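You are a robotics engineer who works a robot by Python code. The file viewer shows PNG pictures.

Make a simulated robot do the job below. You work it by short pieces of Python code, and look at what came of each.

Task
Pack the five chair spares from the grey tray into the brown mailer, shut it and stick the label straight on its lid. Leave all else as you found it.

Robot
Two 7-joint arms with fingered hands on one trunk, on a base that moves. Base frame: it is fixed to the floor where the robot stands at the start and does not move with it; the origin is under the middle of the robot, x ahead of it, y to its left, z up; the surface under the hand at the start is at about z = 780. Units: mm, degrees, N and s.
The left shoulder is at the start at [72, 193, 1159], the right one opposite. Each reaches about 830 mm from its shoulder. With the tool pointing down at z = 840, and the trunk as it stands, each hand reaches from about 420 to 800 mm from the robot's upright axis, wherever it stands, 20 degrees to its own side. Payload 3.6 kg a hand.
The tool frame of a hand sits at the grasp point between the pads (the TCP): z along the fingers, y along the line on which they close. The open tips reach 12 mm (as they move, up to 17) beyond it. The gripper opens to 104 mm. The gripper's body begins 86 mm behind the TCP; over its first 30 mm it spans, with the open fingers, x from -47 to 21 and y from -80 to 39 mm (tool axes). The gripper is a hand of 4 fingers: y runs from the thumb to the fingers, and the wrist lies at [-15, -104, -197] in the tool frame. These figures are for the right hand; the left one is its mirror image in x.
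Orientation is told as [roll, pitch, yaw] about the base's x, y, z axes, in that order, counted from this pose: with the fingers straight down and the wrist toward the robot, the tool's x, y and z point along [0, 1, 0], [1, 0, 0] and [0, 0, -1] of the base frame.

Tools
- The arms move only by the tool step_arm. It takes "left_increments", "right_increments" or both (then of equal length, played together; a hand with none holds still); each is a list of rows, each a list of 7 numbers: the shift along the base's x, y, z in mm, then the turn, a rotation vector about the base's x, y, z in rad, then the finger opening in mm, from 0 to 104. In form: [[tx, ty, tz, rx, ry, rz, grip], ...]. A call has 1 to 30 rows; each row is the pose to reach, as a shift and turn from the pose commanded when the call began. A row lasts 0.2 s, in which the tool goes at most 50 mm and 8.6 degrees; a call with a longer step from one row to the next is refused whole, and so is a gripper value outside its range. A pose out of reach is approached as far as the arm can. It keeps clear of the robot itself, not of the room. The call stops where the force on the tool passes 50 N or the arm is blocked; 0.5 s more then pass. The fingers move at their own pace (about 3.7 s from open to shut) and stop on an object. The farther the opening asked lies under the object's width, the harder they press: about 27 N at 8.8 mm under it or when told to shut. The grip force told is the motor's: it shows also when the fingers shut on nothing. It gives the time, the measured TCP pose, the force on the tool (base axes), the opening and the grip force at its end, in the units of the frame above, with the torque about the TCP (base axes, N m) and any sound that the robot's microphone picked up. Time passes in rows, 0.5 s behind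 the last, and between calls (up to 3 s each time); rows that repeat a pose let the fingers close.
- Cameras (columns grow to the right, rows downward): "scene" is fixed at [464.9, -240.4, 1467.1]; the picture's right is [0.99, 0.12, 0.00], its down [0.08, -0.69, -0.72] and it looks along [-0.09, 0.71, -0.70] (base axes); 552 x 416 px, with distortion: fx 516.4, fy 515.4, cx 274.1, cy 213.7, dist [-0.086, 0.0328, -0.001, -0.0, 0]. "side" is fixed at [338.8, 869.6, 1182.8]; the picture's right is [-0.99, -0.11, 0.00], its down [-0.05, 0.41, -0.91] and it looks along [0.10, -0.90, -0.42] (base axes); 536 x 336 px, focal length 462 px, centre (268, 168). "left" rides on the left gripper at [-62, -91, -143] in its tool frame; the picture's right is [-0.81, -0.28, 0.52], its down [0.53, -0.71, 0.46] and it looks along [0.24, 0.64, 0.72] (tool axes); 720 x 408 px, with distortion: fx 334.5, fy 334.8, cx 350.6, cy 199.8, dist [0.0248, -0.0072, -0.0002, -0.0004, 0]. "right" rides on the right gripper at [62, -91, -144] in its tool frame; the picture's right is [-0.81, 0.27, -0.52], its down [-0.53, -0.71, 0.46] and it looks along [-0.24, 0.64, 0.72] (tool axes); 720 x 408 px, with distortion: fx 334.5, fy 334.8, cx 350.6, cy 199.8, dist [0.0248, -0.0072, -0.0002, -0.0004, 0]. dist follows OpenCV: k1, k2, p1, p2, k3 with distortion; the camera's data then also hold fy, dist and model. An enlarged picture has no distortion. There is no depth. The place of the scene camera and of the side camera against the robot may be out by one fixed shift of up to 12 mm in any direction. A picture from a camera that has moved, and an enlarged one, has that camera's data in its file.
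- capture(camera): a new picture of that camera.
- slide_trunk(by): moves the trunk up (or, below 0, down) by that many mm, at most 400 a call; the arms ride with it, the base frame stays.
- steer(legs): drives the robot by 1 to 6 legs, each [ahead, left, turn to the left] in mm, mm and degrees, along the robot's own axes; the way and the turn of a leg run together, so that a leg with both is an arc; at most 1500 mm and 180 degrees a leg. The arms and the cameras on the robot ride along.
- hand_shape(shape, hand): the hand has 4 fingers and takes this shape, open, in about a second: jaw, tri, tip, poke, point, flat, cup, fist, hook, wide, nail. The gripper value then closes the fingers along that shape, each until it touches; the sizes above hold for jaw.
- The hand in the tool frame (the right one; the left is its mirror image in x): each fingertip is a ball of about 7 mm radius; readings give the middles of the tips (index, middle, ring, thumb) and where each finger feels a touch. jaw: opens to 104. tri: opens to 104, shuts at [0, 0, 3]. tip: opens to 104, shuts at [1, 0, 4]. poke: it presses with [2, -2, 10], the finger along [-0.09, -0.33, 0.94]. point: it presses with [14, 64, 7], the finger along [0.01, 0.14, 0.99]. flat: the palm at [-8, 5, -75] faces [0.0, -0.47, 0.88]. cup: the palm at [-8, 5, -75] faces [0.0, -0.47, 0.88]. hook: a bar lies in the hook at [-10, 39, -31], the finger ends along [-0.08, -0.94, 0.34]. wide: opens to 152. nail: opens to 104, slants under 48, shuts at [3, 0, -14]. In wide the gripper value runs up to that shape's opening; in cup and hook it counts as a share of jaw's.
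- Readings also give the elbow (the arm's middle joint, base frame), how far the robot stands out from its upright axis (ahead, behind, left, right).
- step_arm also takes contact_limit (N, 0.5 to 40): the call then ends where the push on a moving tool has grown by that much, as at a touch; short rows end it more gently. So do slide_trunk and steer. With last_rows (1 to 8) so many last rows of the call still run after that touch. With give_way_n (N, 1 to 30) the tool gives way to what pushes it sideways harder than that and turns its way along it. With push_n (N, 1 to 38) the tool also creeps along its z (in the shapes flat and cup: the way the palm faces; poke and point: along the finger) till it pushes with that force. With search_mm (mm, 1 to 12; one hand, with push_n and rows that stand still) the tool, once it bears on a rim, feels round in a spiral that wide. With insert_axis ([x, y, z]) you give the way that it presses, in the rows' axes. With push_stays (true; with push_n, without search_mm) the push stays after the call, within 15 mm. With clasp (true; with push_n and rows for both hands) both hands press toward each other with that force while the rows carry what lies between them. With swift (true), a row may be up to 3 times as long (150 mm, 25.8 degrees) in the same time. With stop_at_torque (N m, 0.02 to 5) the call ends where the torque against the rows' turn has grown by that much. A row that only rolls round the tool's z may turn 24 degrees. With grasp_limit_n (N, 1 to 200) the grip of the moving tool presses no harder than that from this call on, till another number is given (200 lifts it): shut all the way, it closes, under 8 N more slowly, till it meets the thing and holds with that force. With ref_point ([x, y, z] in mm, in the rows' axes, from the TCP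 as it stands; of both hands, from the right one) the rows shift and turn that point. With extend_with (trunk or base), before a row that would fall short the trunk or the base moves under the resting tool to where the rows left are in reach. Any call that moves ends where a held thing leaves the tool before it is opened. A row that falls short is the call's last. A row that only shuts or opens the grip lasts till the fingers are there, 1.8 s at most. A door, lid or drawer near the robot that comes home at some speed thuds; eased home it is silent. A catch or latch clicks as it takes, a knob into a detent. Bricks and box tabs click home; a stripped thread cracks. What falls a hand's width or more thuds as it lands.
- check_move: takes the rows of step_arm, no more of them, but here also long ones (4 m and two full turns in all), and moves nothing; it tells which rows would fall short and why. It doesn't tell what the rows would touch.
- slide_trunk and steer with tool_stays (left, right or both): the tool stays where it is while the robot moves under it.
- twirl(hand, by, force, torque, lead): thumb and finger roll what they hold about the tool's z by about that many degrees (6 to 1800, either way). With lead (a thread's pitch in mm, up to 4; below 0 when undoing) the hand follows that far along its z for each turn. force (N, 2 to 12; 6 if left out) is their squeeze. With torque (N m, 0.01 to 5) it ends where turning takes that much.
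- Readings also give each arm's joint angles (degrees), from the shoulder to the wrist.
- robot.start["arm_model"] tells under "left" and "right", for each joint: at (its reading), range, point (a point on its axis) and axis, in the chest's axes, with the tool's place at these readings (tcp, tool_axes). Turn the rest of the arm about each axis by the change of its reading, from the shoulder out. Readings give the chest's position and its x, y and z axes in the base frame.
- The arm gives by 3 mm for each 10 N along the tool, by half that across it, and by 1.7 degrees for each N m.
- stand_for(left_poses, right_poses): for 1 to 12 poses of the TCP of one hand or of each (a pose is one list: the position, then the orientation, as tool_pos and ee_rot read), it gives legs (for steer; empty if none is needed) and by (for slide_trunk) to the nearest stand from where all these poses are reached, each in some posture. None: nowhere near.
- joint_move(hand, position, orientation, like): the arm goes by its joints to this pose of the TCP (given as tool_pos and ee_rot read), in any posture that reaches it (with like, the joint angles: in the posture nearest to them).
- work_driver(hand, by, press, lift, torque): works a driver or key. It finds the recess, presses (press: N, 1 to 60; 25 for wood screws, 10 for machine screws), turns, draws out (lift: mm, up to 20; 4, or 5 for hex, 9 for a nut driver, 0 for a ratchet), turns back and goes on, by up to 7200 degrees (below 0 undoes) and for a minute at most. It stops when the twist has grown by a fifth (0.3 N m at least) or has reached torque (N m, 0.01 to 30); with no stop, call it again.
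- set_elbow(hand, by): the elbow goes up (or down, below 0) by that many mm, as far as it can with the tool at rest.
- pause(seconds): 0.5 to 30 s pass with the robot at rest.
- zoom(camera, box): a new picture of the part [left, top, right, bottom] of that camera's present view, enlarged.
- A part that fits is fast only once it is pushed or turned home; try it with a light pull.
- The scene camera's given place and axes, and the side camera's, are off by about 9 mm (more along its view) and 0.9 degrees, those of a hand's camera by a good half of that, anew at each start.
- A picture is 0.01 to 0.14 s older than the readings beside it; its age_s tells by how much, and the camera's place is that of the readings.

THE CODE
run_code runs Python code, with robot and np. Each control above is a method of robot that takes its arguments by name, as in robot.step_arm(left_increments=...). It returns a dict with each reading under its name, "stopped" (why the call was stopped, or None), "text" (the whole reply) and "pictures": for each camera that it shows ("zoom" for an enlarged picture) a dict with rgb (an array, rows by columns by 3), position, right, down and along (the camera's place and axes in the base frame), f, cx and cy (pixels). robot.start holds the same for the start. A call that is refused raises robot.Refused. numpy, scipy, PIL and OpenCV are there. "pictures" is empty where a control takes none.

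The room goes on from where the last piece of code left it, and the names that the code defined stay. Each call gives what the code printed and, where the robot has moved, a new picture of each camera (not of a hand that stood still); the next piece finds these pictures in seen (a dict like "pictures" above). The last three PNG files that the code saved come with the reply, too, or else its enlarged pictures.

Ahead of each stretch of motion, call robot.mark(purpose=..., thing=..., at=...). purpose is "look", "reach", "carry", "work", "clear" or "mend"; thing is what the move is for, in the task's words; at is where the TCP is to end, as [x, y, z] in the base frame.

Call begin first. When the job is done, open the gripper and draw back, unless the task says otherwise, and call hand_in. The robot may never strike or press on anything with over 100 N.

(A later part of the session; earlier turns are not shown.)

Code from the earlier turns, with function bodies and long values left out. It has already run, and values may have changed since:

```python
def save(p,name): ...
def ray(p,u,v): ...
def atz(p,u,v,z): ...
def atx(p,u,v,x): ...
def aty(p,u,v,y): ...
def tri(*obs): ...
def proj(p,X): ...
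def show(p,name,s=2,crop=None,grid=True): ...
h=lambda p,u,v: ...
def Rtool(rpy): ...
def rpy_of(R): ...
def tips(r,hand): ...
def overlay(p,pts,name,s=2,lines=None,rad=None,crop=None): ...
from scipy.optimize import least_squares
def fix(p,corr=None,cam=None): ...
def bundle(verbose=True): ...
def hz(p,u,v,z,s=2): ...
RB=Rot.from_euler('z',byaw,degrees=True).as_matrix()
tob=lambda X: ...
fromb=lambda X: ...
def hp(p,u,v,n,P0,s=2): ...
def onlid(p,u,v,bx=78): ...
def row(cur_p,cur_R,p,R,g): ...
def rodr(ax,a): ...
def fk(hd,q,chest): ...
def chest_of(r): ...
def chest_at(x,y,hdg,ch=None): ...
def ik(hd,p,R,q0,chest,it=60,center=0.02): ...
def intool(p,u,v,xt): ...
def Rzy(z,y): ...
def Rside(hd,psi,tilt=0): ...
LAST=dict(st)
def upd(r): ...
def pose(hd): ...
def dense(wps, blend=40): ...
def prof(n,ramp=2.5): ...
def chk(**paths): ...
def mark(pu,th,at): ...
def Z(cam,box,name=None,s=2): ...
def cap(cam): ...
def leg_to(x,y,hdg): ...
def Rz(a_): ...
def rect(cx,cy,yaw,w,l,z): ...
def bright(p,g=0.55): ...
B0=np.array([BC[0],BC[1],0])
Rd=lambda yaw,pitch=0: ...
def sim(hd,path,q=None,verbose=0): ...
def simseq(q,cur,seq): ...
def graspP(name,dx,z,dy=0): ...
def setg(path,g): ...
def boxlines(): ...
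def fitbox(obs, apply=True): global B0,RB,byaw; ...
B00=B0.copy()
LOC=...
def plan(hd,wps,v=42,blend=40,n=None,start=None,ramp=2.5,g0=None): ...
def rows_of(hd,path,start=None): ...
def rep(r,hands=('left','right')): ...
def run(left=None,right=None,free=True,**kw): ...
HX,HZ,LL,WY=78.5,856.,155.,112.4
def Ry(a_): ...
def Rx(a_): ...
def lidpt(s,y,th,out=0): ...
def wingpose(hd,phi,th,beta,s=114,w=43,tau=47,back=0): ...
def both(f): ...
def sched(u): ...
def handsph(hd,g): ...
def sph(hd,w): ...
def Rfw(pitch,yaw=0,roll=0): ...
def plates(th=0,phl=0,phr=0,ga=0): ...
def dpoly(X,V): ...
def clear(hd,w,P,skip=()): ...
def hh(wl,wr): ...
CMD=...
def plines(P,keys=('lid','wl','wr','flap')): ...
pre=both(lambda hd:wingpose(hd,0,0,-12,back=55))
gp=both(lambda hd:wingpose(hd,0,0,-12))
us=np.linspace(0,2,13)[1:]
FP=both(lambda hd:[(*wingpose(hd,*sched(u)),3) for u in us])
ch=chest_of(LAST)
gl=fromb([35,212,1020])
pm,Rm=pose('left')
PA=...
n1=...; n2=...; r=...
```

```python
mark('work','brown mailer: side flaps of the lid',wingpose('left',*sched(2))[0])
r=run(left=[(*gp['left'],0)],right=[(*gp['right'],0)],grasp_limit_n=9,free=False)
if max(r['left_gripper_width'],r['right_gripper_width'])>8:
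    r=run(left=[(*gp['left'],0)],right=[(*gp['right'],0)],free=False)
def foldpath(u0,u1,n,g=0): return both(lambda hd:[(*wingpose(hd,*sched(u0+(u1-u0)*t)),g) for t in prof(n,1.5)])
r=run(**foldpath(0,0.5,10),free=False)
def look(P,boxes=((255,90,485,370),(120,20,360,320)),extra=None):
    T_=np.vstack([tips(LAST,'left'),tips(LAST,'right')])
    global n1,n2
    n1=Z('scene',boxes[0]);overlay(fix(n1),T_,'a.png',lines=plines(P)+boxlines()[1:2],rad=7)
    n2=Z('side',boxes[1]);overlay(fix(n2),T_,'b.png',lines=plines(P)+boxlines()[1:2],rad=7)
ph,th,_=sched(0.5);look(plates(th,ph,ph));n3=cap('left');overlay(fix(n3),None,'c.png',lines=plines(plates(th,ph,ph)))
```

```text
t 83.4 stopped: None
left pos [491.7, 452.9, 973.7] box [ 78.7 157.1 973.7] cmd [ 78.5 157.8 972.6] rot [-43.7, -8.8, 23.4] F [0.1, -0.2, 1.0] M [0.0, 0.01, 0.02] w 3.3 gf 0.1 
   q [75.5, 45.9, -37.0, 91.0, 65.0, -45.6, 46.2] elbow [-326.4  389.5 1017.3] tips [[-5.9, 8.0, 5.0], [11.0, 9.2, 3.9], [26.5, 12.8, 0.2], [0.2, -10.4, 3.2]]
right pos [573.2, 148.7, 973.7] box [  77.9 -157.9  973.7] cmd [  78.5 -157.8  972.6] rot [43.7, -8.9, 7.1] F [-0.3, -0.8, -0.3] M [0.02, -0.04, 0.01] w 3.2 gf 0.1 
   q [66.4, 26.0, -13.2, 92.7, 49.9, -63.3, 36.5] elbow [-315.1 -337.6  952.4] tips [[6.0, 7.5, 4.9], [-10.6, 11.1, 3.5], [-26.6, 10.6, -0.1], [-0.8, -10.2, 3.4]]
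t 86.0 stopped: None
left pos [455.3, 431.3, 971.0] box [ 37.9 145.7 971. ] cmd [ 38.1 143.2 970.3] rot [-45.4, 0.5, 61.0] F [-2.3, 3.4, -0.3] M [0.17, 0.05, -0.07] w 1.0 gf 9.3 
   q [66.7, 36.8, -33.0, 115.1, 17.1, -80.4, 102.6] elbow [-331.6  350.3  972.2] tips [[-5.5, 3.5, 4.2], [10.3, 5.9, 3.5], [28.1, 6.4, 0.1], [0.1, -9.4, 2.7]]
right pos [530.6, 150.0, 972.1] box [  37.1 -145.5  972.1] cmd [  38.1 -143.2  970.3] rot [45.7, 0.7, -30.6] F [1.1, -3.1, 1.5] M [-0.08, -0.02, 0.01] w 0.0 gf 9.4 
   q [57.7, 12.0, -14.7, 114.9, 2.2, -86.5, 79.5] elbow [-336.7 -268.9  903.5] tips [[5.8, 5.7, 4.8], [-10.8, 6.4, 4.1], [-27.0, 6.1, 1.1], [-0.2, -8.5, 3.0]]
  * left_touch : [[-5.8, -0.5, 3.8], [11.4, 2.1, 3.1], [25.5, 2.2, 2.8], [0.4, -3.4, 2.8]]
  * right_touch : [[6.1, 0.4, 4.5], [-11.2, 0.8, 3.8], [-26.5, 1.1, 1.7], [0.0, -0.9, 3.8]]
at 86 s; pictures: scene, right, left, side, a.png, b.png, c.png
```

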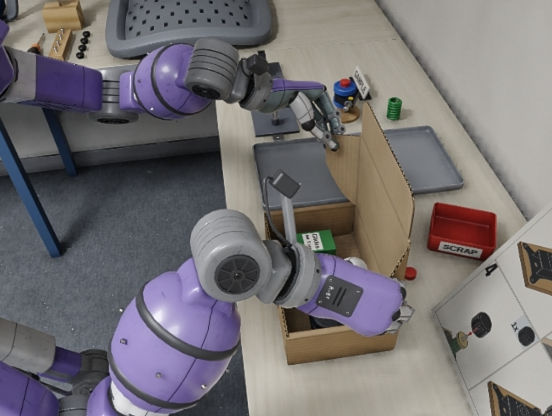

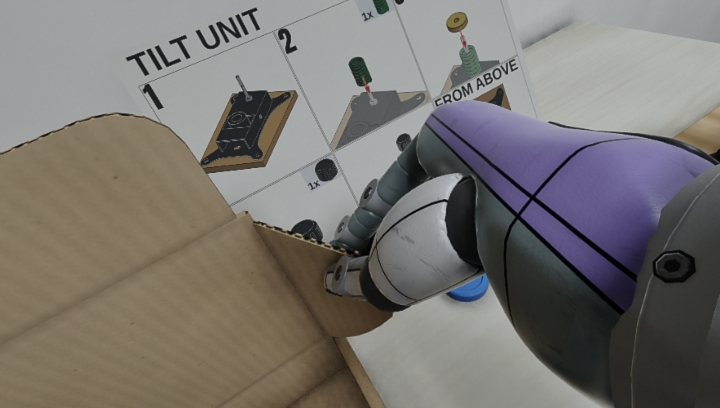

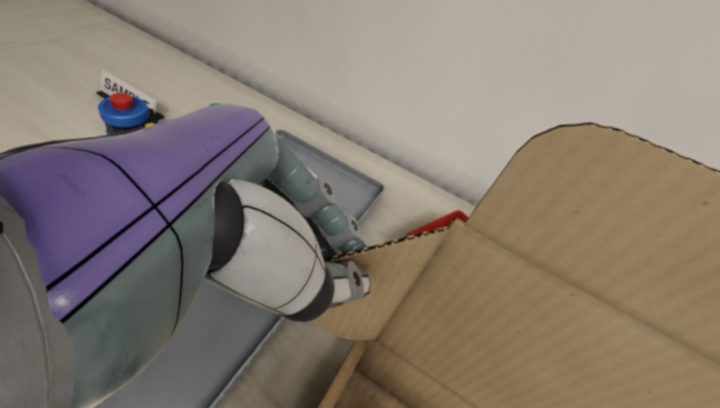

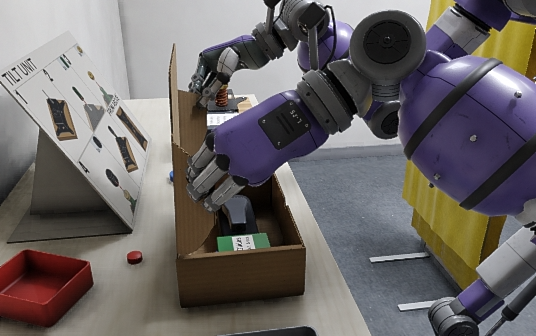

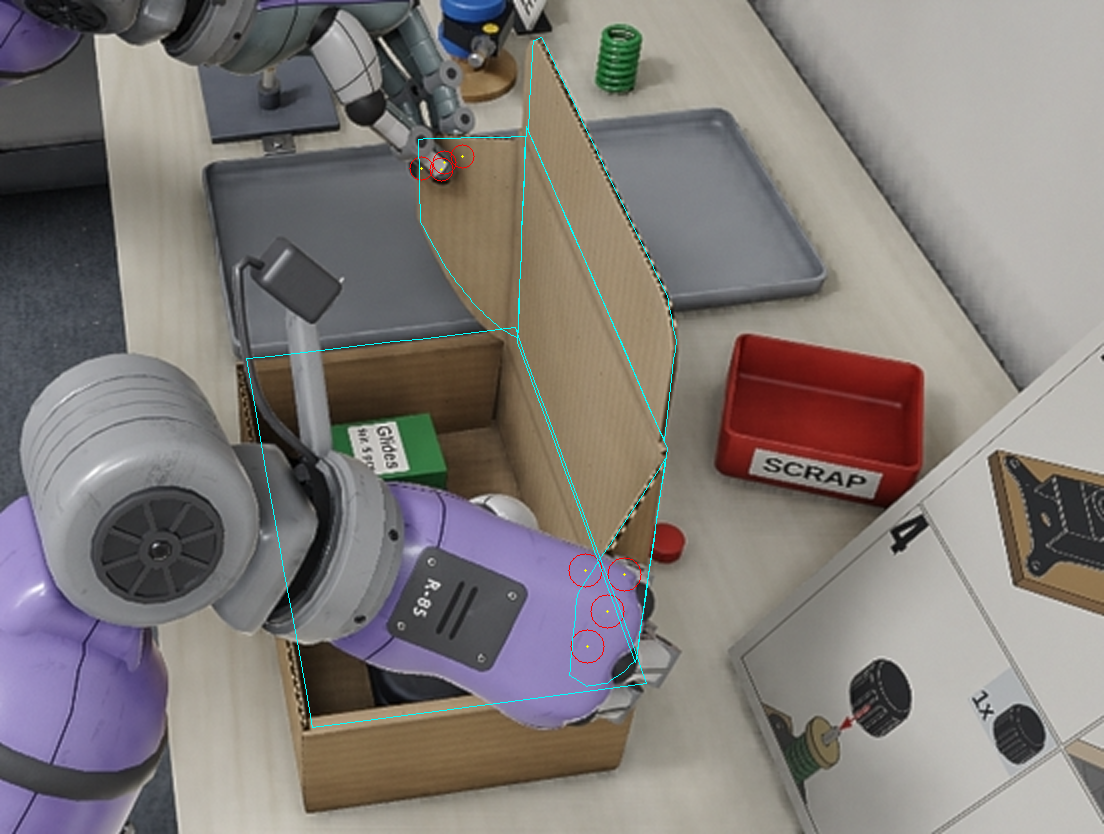

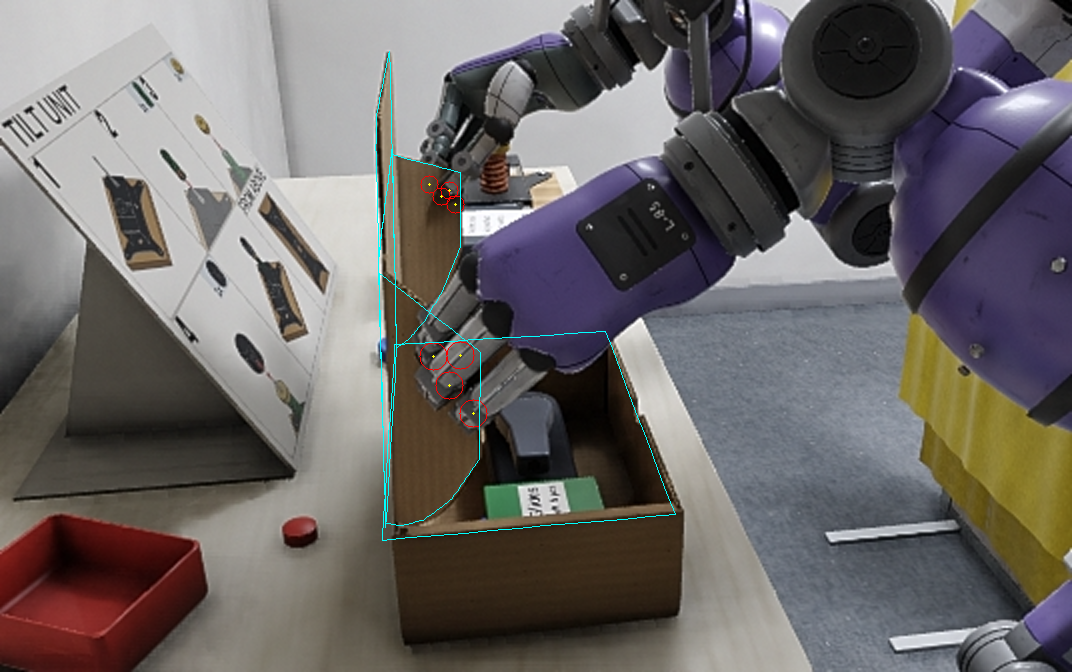

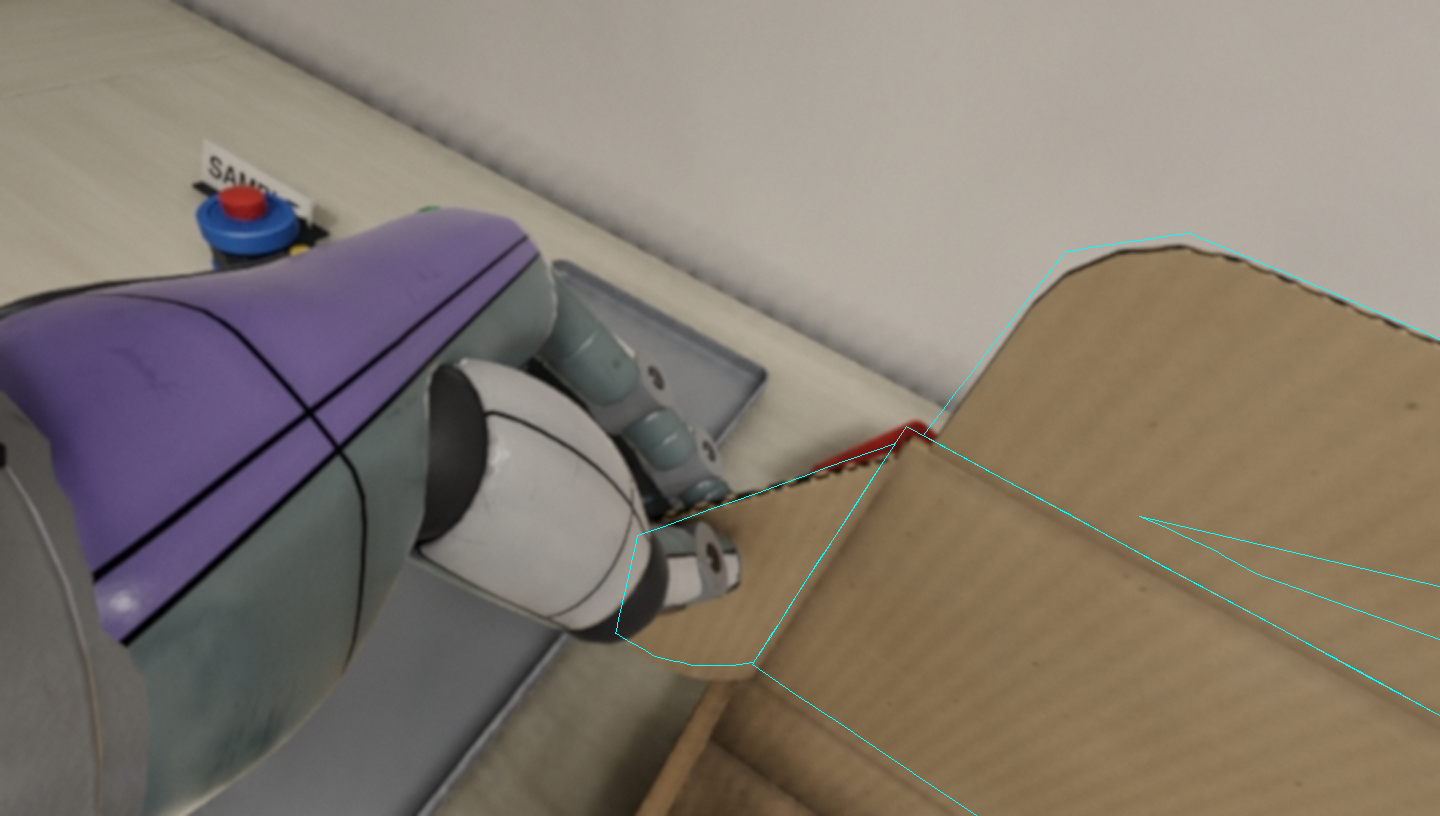

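```python
fitbox([(LOC['FRt'],h(n1,302,733)),(LOC['FRb'],h(n1,305,811)),(LOC['BRb'],h(n1,617,768)),(LOC['FLt'],h(n1,236,362)),(LOC['BLt'],h(n1,502,332))])
print(B0-B00)
def sched(u):
    if u<=1: return 98*u, np.interp(u,[0,0.5,0.8,1],[0,1,3,10]), np.interp(u,[0,0.25,0.6,1],[-12,-10,10,30])
    return np.interp(u,[1,1.7,2],[98,97,93]), 10+37*(u-1), np.interp(u,[1,2],[30,27])
FP=foldpath(0.5,1,10);F2=foldpath(1,2,9)
print(tob(FP['left'][0][0]),tob(CMD['left'][0]),tob(FP['right'][0][0]),tob(CMD['right'][0]))
if chk(left=FP['left']+F2['left'],right=FP['right']+F2['right']):
    r=run(**FP,free=False)
    ph,th,_=sched(1);look(plates(th,ph,ph));n3=cap('left');overlay(fix(n3),None,'c.png',lines=plines(plates(th,ph,ph),['wl','lid']))
```

```text
box [452.1 277.5  15.5] res [ 0.3 -0.5  0.1  1.2 -0.7  0.5 -0.4  0.2  0.7 -1.7]
[-7.   1.1  0. ]
[ 41.7 141.8 971.8] [ 44.5 144.7 970.3] [  41.7 -141.8  971.8] [  42.5 -141.6  970.3]
{'left': 19, 'right': 19} ['every row is in reach']
t 88.3 stopped: None
left pos [435.9, 388.3, 964.2] box [ 14.1 111.1 964.2] cmd [ 14.3 108.5 962.4] rot [-57.1, 18.1, 89.3] F [-1.7, 2.6, -0.1] M [0.35, 0.24, 0.13] w 0.2 gf 9.1 
   q [61.7, 21.4, -35.4, 120.3, -5.3, -101.3, 135.4] elbow [-322.4  281.2  922.4] tips [[-5.3, 4.9, 3.8], [10.4, 6.8, 3.7], [28.0, 5.3, -0.3], [-0.7, -10.9, 4.2]]
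right pos [495.0, 173.8, 964.6] box [  13.6 -111.4  964.6] cmd [  14.3 -108.5  962.4] rot [57.1, 17.9, -57.8] F [0.9, -3.4, 2.7] M [-0.42, 0.02, -0.17] w 0.0 gf 9.1 
   q [58.6, 12.0, -31.6, 118.6, -12.8, -100.3, 127.3] elbow [-331.2 -255.2  904.6] tips [[6.7, 4.2, 4.9], [-10.1, 8.1, 4.3], [-27.8, 5.6, -0.1], [0.8, -10.2, 3.5]]
  * left_touch : [[-5.9, 1.2, 5.4], [14.8, 4.2, 9.8], [30.1, 3.5, 6.2], [-0.1, -9.7, -9.7]]
  * right_touch : [[8.0, 1.3, 7.4], [-12.8, 4.2, 9.7], [-30.2, 2.9, 5.2], [0.9, -10.1, -10.2]]
at 88 s; pictures: scene, right, left, side, a.png, b.png, c.png
```

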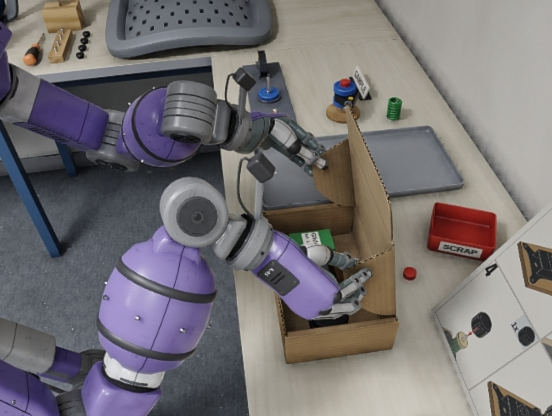

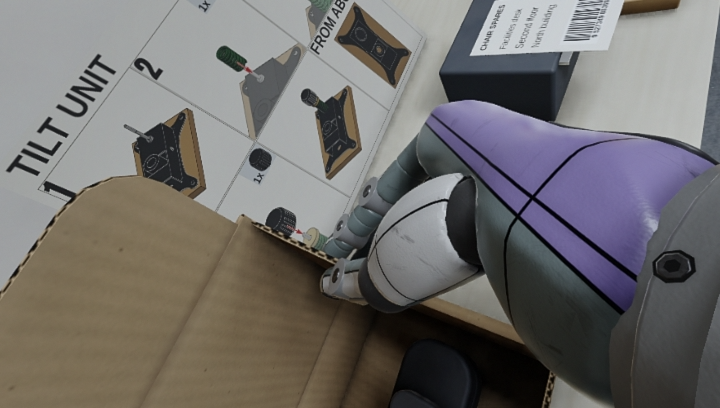

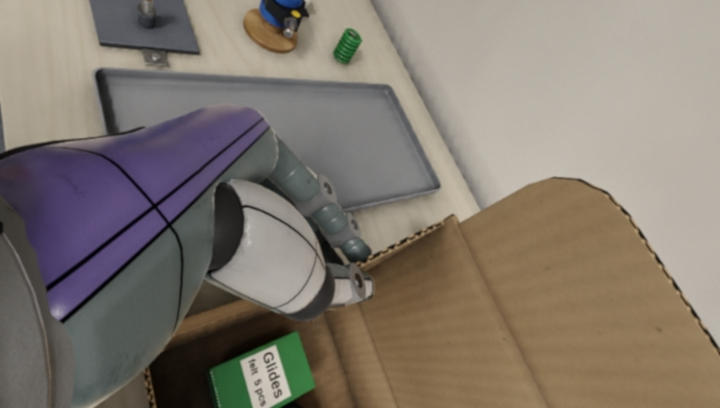

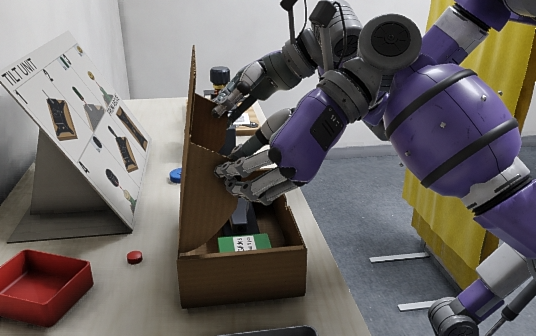

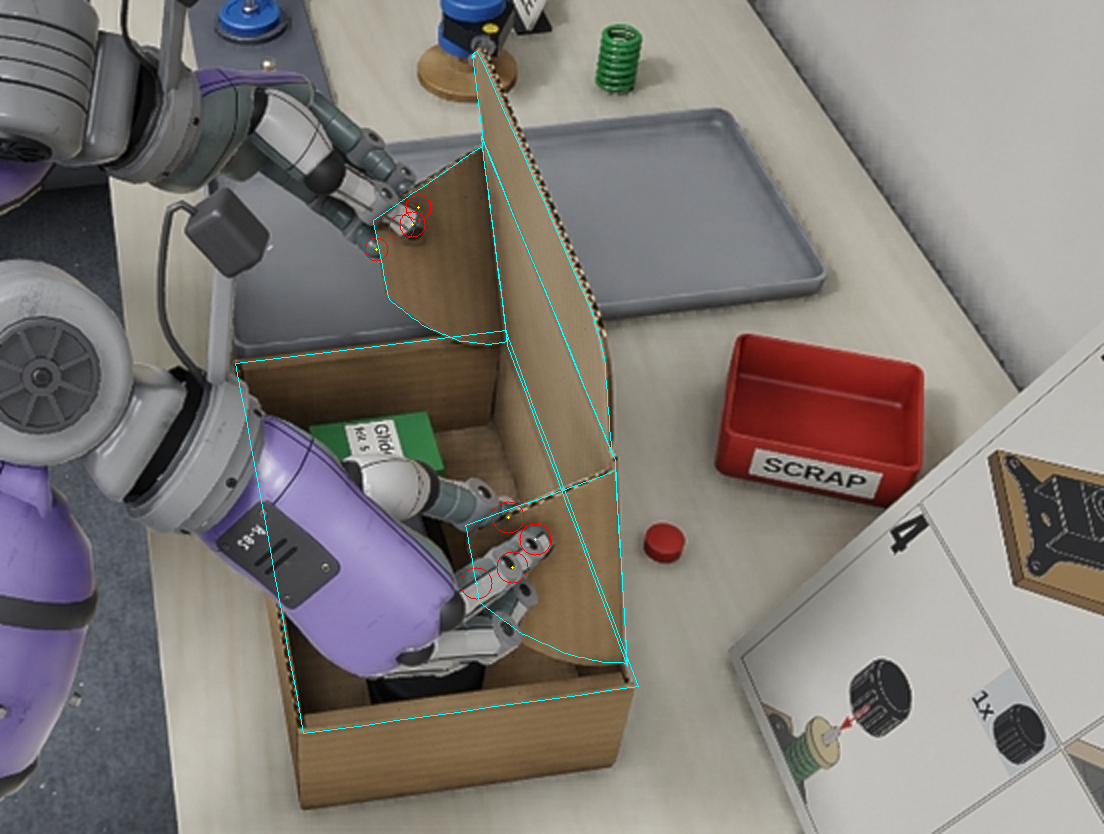

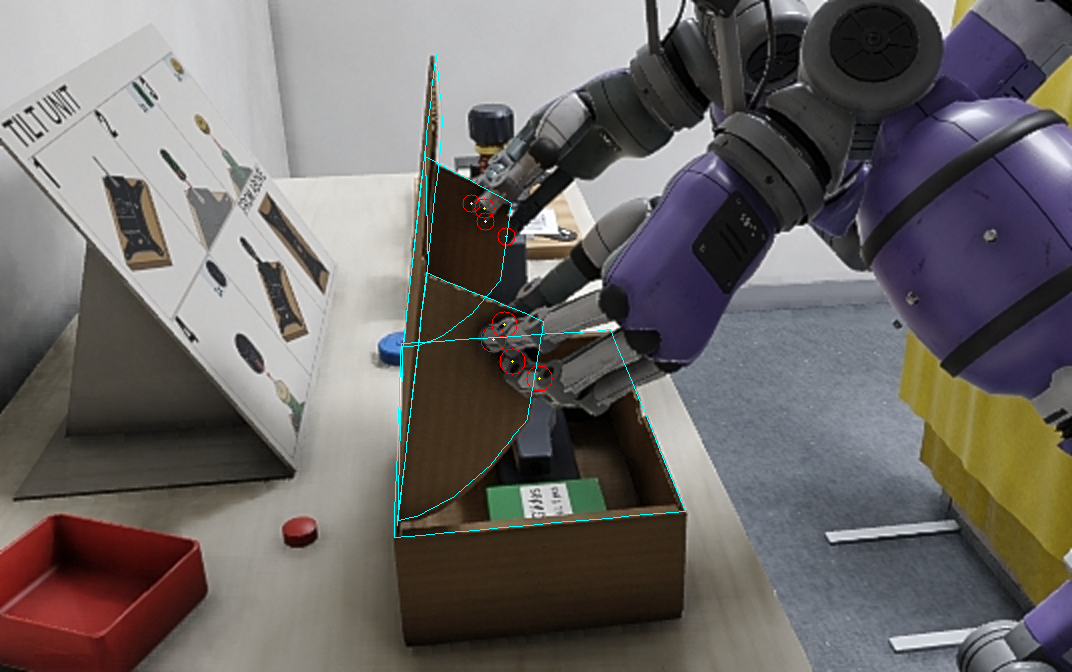

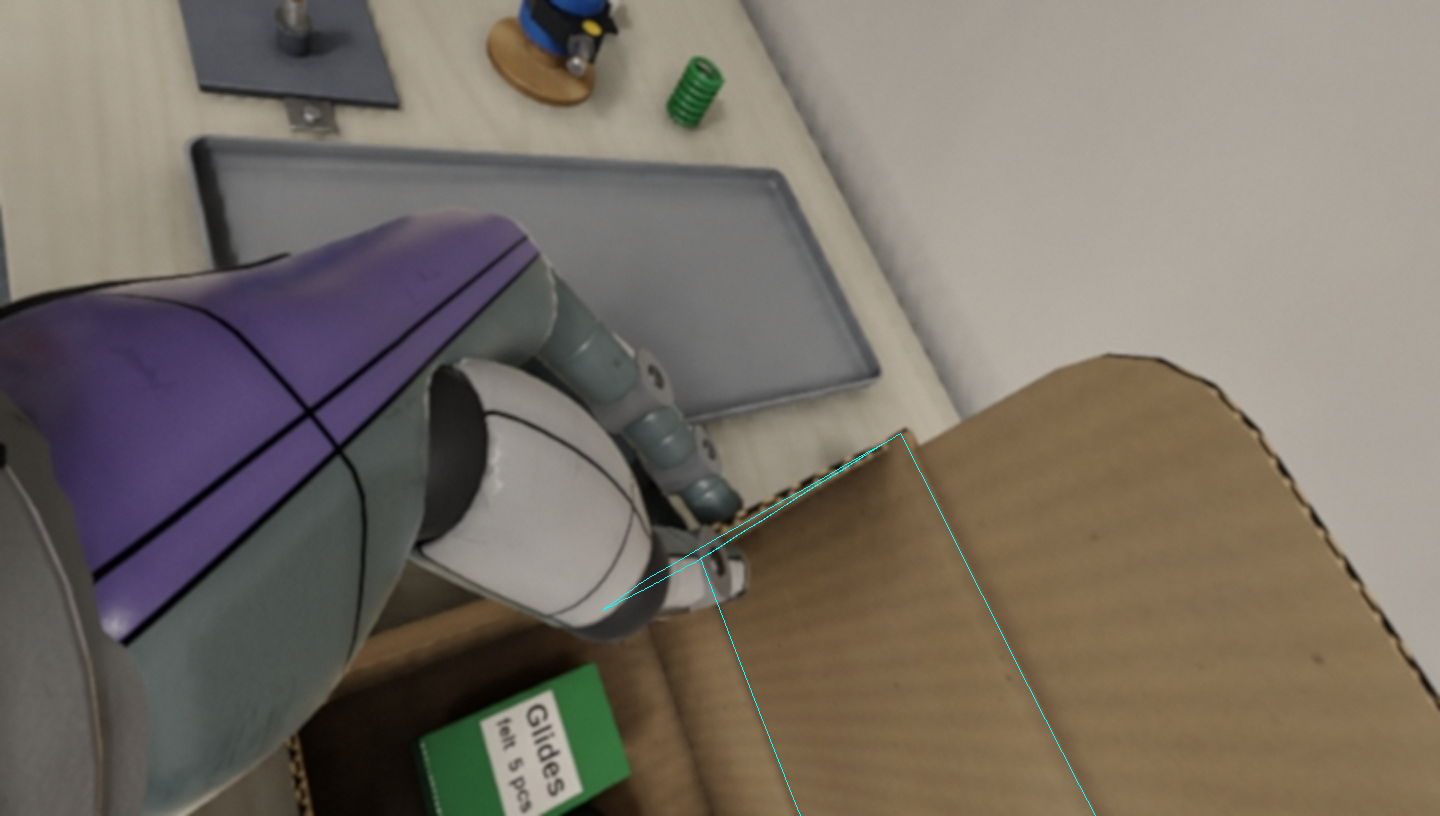

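```python
fitbox([(LOC['FRt'],h(n1,299,731)),(LOC['FRb'],h(n1,302,808)),(LOC['BRb'],h(n1,613,766)),(LOC['FLt'],h(n1,234,361))])
F2=foldpath(1,2,10)
r=run(**F2,free=False)
ph,th,_=sched(2);look(plates(th,ph,ph),boxes=((240,150,440,375),(160,60,340,320)));n3=cap('left');overlay(fix(n3),None,'c.png',lines=plines(plates(th,ph,ph),['wl','lid']))
```

```text
box [450.7 278.9  15.4] res [ 0.3 -1.1  0.1  1.1 -0.3  0.3 -0.2 -0.5]
t 90.7 stopped: None
left pos [384.7, 378.5, 903.7] box [-37.2 113.5 903.7] cmd [-37.  112.3 902.3] rot [-91.0, 2.1, 81.1] F [-0.8, 4.1, 0.3] M [0.1, 0.04, 0.26] w 0.2 gf 8.9 
   q [28.0, 22.3, -35.3, 115.5, -63.8, -55.0, 168.5] elbow [-484.7  283.8  863.2] tips [[-6.5, 6.2, 4.1], [11.6, 7.5, 3.0], [26.9, 4.2, 0.1], [0.1, -9.8, 3.4]]
right pos [445.0, 159.1, 903.9] box [ -37.4 -114.   903.9] cmd [ -37.  -112.3  902.3] rot [91.1, 2.2, -50.1] F [0.6, -2.6, 3.7] M [-0.14, 0.02, -0.26] w 0.0 gf 8.6 
   q [29.4, 18.6, -37.5, 113.7, -65.6, -55.3, 167.3] elbow [-477.5 -288.6  856.6] tips [[6.7, 4.2, 4.9], [-12.2, 7.9, 4.3], [-27.1, 6.8, -0.1], [0.6, -8.6, 3.8]]
  * left_touch : [[-5.8, 1.5, 6.5], [12.6, 3.1, 8.2], [29.1, 2.5, 3.8], [-1.0, -9.0, -8.9]]
  * right_touch : [[7.0, 1.0, 7.0], [-14.2, 4.0, 7.3], [-28.4, 2.8, 5.0], [0.7, -7.9, -9.3]]
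at 91 s; pictures: scene, right, left, side, a.png, b.png, c.png
```

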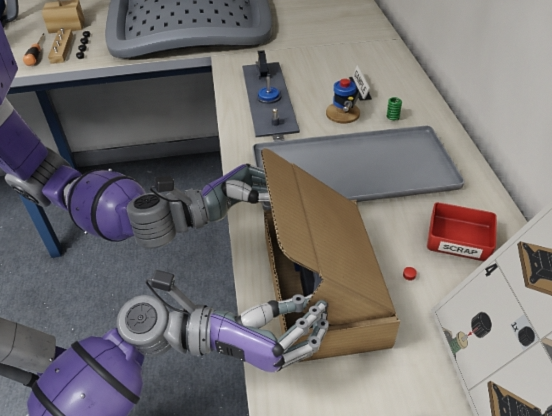

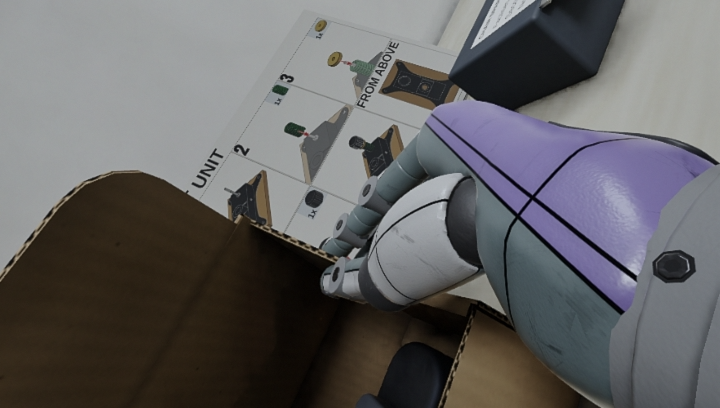

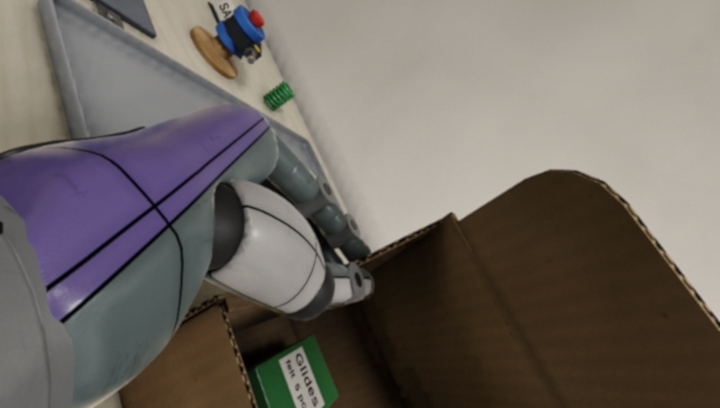

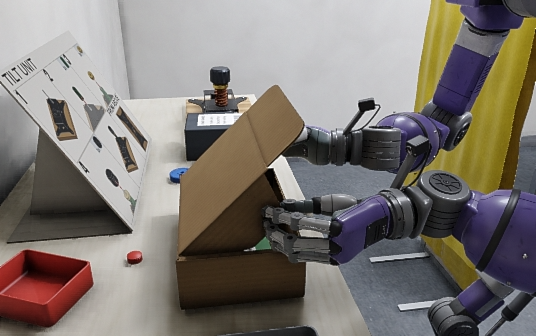

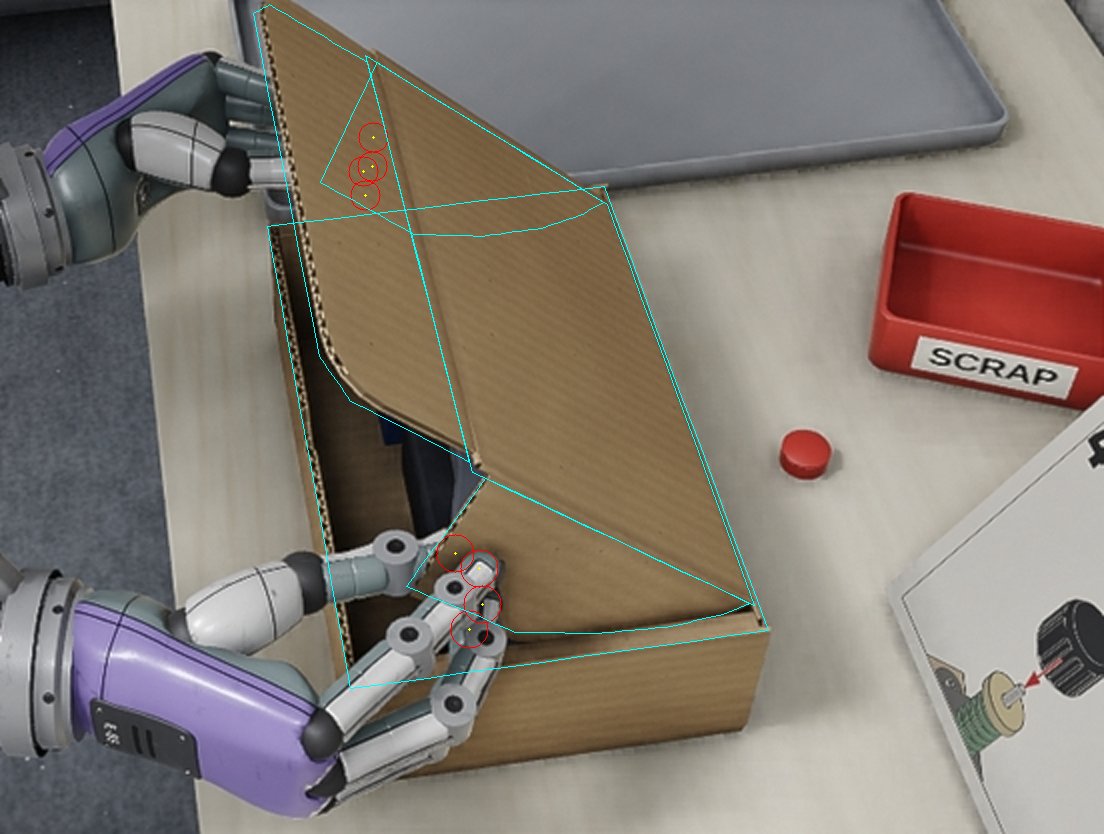

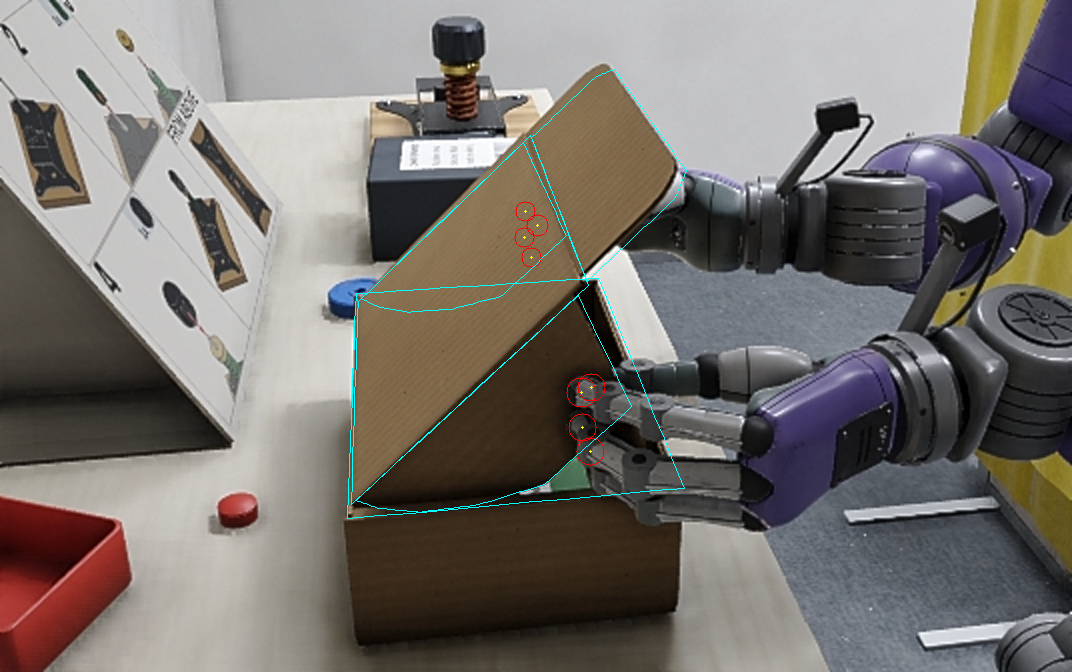

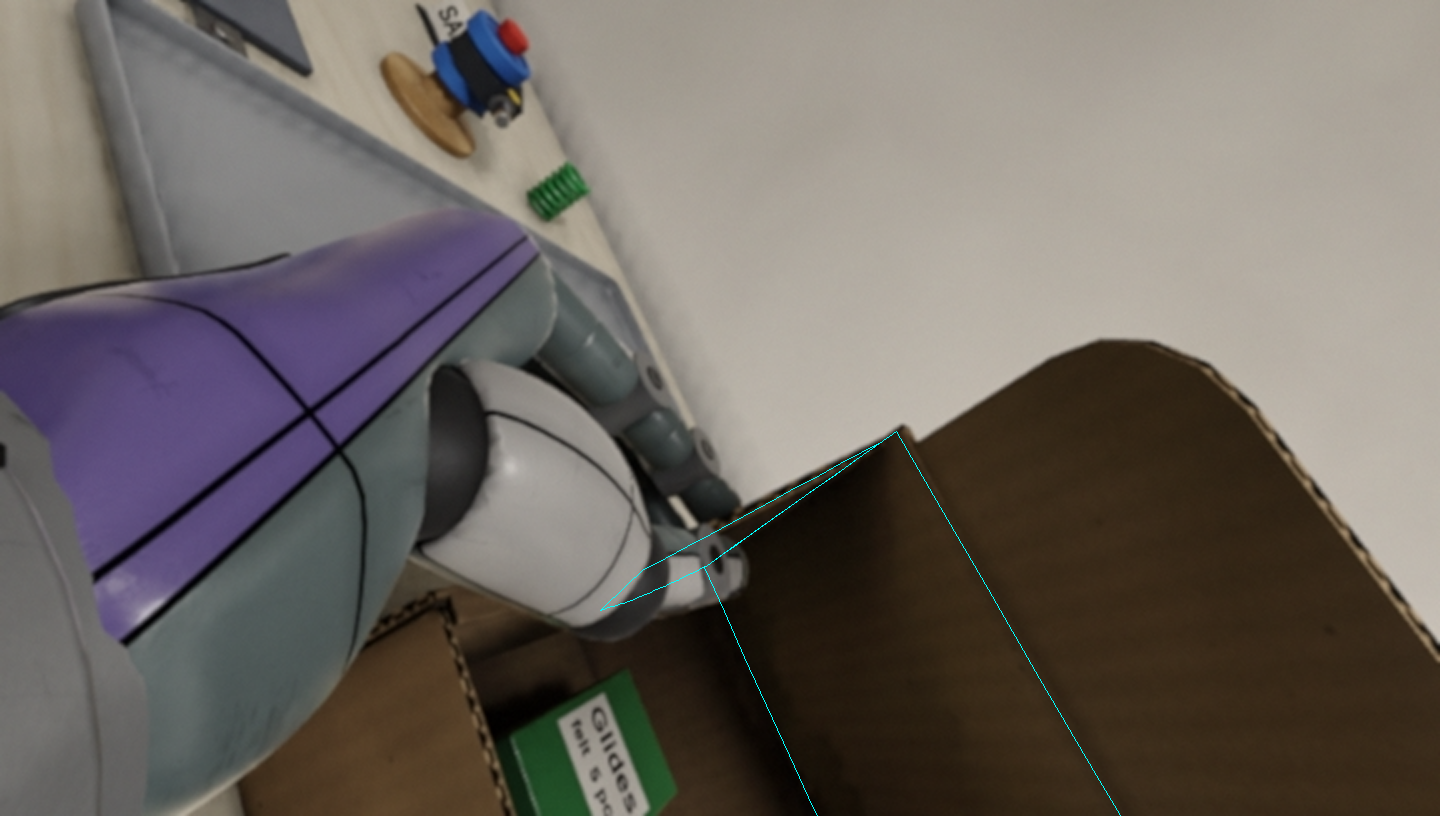

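```python
r=upd(robot.pause(seconds=0.5));rep(r)
n1=Z('scene',[310,290,405,360],'a.png');n2=Z('side',[170,220,310,312],'b.png')
```

```text
t 91.2 stopped: None
left pos [384.7, 378.5, 903.7] box [-37.2 113.5 903.7] cmd [-37.  112.3 902.3] rot [-91.0, 2.1, 81.1] F [-1.4, 1.7, 0.2] M [0.14, 0.04, 0.2] w 0.2 gf 9.1 
   q [28.0, 22.3, -35.2, 115.4, -63.9, -55.0, 168.6] elbow [-482.6  286.4  861.2] tips [[-6.5, 6.2, 4.1], [11.6, 7.5, 3.0], [26.9, 4.2, 0.1], [0.1, -9.8, 3.4]]
right pos [445.1, 159.1, 903.9] box [ -37.3 -114.   903.9] cmd [ -37.  -112.3  902.3] rot [91.1, 2.2, -50.1] F [0.5, -1.0, 3.3] M [-0.09, 0.0, -0.27] w 0.0 gf 9.3 
   q [29.4, 18.6, -37.5, 113.7, -65.7, -55.3, 167.4] elbow [-478.1 -287.5  858.8] tips [[6.7, 4.2, 4.9], [-12.2, 7.9, 4.3], [-27.1, 6.8, -0.1], [0.6, -8.6, 3.8]]
  * left_mean force : [-1.0, 3.08, -0.06]
  * left_touch : [[-5.9, 1.9, 6.5], [13.5, 2.7, 7.8], [29.2, 1.5, 4.9], [-1.3, -9.7, -9.4]]
  * right_mean force : [1.2, -1.08, 3.32]
  * right_touch : [[7.9, 0.9, 6.8], [-14.5, 4.4, 7.9], [-29.1, 3.2, 4.6], [1.0, -7.7, -9.7]]
at 91 s; pictures: scene, side, a.png, b.png
```

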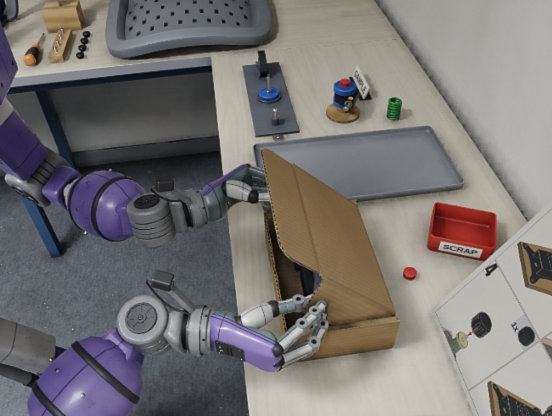

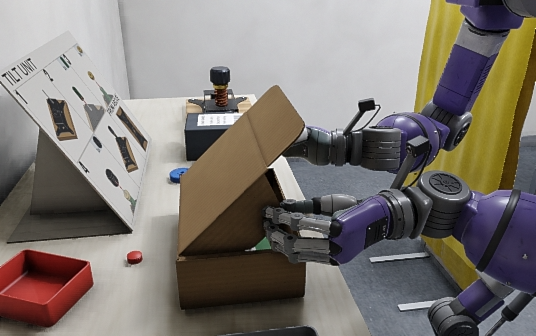

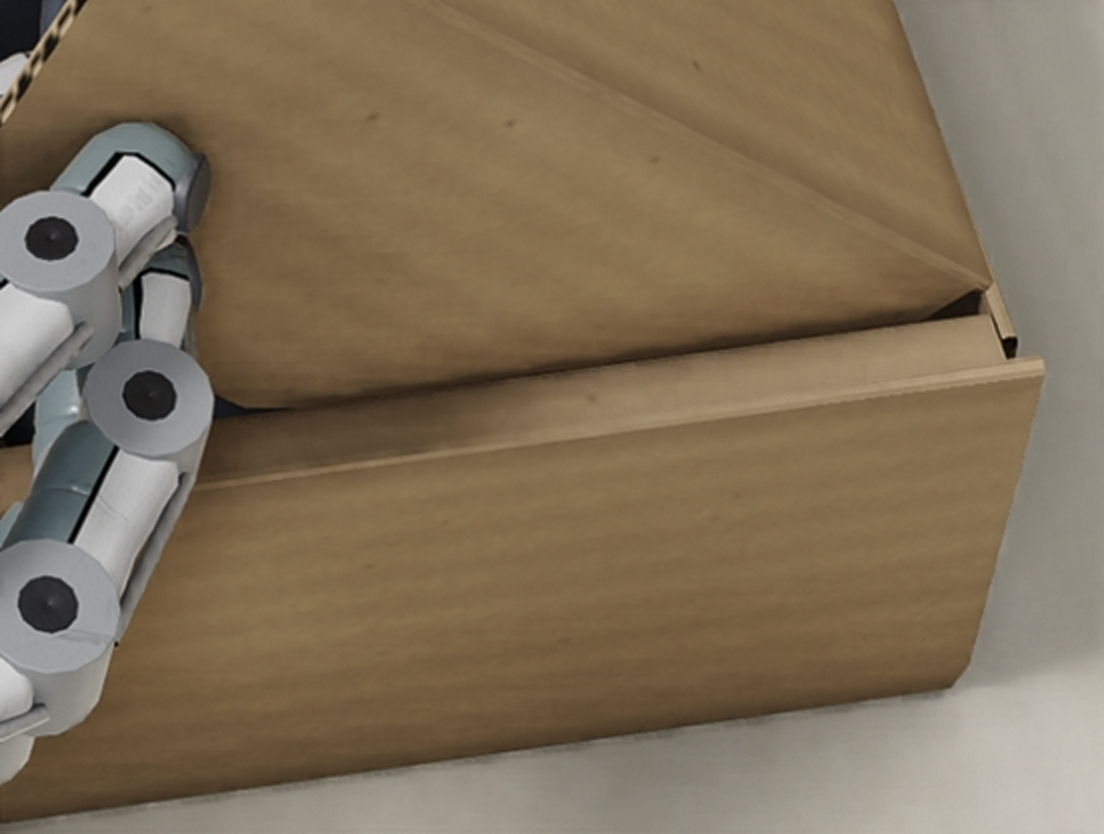

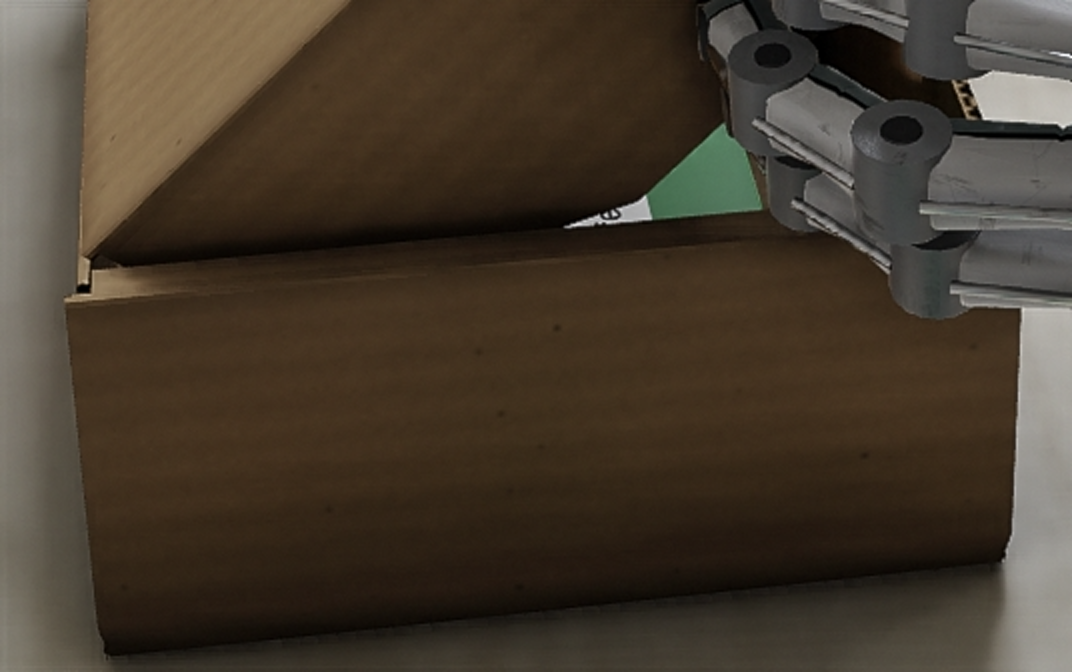

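```python
n3=n1;n4=n2
n1=Z('scene',(240,150,440,375));n2=Z('side',(160,60,340,320))
LOC['BRt']=np.array([80.3,-125,856.4]);LOC['FLb']=np.array([-79.3,124.3,783]);LOC['BLb']=np.array([79.5,124.5,783])
fitbox([(LOC['BRb'],h(n3,950,687)),(LOC['BRt'],h(n3,1043,366)),(LOC['FLt'],h(n1,270,226)),(LOC['BLt'],h(n4,66,300)),(LOC['FLb'],h(n4,1005,560))])
def fitlid(obs,th0=45,ga0=0,prior=0.02):
    # obs: (w along flap, y, (p,u,v))
    def res(x):
        o=[]
        for w,y,(p,u,v) in obs:
            q=fix(p);P=fromb(lidpt(LL,y,x[0])+Ry(-x[0]-x[1])@np.array([0,0,w]));o.append((proj(q,P)[0]-[u,v])*((P-q['position'])@q['along'])/q['f'])
        return np.r_[np.concatenate(o),prior*(x[1]-ga0)]
    s=least_squares(res,[th0,ga0]);print('theta,gamma',s.x,'res',s.fun);return s.x
TH,GA=fitlid([(0,WY,h(n1,372,51)),(0,-WY,h(n1,477,463)),(0,WY,h(n2,585,280)),(0,-WY,h(n2,526,136))])
def flappose(th,ga,w,y,pitch,yaw,g,gap=0,hd='right'):
    R=Rfw(pitch,yaw);Rf=Ry(-th-ga);n=Rf[:,0]
    C=lidpt(LL,y,th)+Rf@np.array([0,0,w]);S=handsph(hd,g)
    Xs=S[:,:3]@(RB.T@R).T;idx=[0,1,2,3,9,10,11,12,18,19,20,21]
    p=C-Xs[9]
    dmin=((p+Xs[idx]-C)@n-S[idx,3]-1.5).min()
    return fromb(p+n*(gap-dmin)),R,g
p0,Rc=CMD['right']
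w0=flappose(TH,0,52,-25,-52,18,45,gap=7)
wl=(*wingpose('left',93,47,27),0)
pa=plan('right',[(p0-RB[:,0]*62+[0,0,4],Rc,32),(w0[0]-w0[1][:,2]*45,w0[1],45),w0],v=40,blend=25,g0=26)
PL=plates(TH,91,90)
print([(clear('right',w,PL)[0],hh(wl,w)[0]) for w in pa])
pf=[flappose(TH,ga,52-ga*0.08,-25,-52-ga*0.1,18,45) for ga in np.linspace(0,72,10)]
print([(clear('right',w,plates(TH,91,90,ga),skip=['flap'])[0],hh(wl,w)[0],clear('left',wl,plates(TH,91,90,ga),skip=['wl','side123','side116'])[0]) for w,ga in zip(pf,np.linspace(0,72,10))])
pf2=[flappose(th,ga,44,-20,-62,8,45) for th,ga in [(47,90),(48,108),(58,108),(68,106)]]
chk(right=pa+pf[::2]+pf2);sim('right',pa+pf+pf2,verbose=3);
```

```text
box [451.5 280.2  15.3] res [ 0.3  0.1 -0.1  0.1 -0.2 -1.1  0.6  0.2 -0.7 -0.7]
theta,gamma [46.3  0. ] res [-0.3 -0.2  0.3  0.9 -1.1  1.7  0.4 -1.5  0. ]
[((7.8, 'wr', 'm0'), 93), ((9.0, 'wr', 'm0'), 95), ((18.7, 'front', 'r0'), 102), ((26.3, 'wr', 'm0'), 106), ((28.5, 'wr', 'r0'), 109), ((29.7, 'wr', 'r0'), 113), ((33.1, 'wr', 'r0'), 116), ((30.3, 'flap', 'i0'), 117), ((23.6, 'flap', 'i3'), 115), ((16.4, 'flap', 'i3'), 114), ((8.4, 'flap', 'm3'), 114), ((0.6, 'flap', 'm3'), 114), ((-0.8, 'flap', 'm2'), 115), ((-1.1, 'flap', 'm0'), 116), ((0.6, 'flap', 'r0'), 118), ((10.0, 'flap', 'r0'), 121), ((19.6, 'flap', 'm0'), 123), ((13.8, 'flap', 'm0'), 111), ((6.4, 'flap', 'i0'), 94), ((7.0, 'flap', 'i0'), 88)]
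[((44.6, 'lid', 'm0'), 89, (29.4, 'lid', 'i0')), ((43.8, 'lid', 'm0'), 85, (29.4, 'lid', 'i0')), ((43.0, 'lid', 'm0'), 80, (29.4, 'lid', 'i0')), ((41.7, 'lid', 'r0'), 75, (29.4, 'lid', 'i0')), ((40.5, 'lid', 'r0'), 69, (29.4, 'lid', 'i0')), ((39.2, 'lid', 'r0'), 64, (29.4, 'lid', 'i0')), ((38.1, 'lid', 'r0'), 60, (29.4, 'lid', 'i0')), ((37.2, 'lid', 'r0'), 56, (29.4, 'lid', 'i0')), ((36.3, 'lid', 'r0'), 52, (24.1, 'flap', 't6')), ((35.5, 'lid', 'r0'), 48, (16.6, 'flap', 't6'))]
{'right': 29} ['right hand would fall short: row 16, 17 (row 16: joint 4 at its end (1 is at the shoulder); short by 6.0 mm and 3.0 degrees; another posture of the arm reaches the last pose; with extend_with the robot looks for a place from which the rows are in reach)']
    [ -45. -113.  903.] [ 26.  15. -34. 115. -67. -51. 165.] 0 elbow [-499. -273.  851.] wrist [-268. -102.  888.]
    [-101. -107.  915.] [ 12.  12. -30. 125. -74. -43. 155.] 0 elbow [-568. -254.  854.] wrist [-324. -105.  898.]
    [-104.  -90.  938.] [ 14.  14. -30. 129. -69. -39. 132.] 0 elbow [-562. -267.  855.] wrist [-326. -113.  921.]
    [-107.  -74.  962.] [ 19.  21. -34. 135. -58. -42. 107.] 0 elbow [-532. -300.  859.] wrist [-326. -120.  953.]
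    [-110.  -57.  985.] [ 29.  28. -40. 140. -45. -50.  83.] 0 elbow [-482. -334.  872.] wrist [-324. -123.  991.]
    [-113.  -41. 1008.] [ 42.  31. -46. 144. -32. -60.  61.] 4 elbow [-423. -348.  890.] wrist [-318. -118. 1030.]
    [-87. -23. 998.] [ 50.  30. -49. 139. -25. -61.  51.] 0 elbow [-387. -341.  900.] wrist [-291. -105. 1037.]
    [-91. -21. 982.] [ 46.  30. -50. 138. -30. -58.  53.] 0 elbow [-403. -341.  893.] wrist [-296. -103. 1018.]
    [-102.  -21.  961.] [ 40.  30. -50. 136. -40. -52.  58.] 0 elbow [-433. -343.  885.] wrist [-308. -103.  988.]
    [-103.  -20.  939.] [ 35.  30. -49. 132. -49. -45.  65.] 0 elbow [-455. -341.  879.] wrist [-310. -103.  957.]
    [-90. -12. 912.] [ 29.  18. -49. 121. -72. -45.  74.] 0 elbow [-483. -281.  853.] wrist [-309.  -57.  912.]
    [-97. -12. 847.] [ 27.  19. -50. 110. -88. -44.  93.] 0 elbow [-497. -284.  853.] wrist [-316.  -57.  848.]
at 91 s; pictures: scene, side, 170_zoom.png, 171_zoom.png
```

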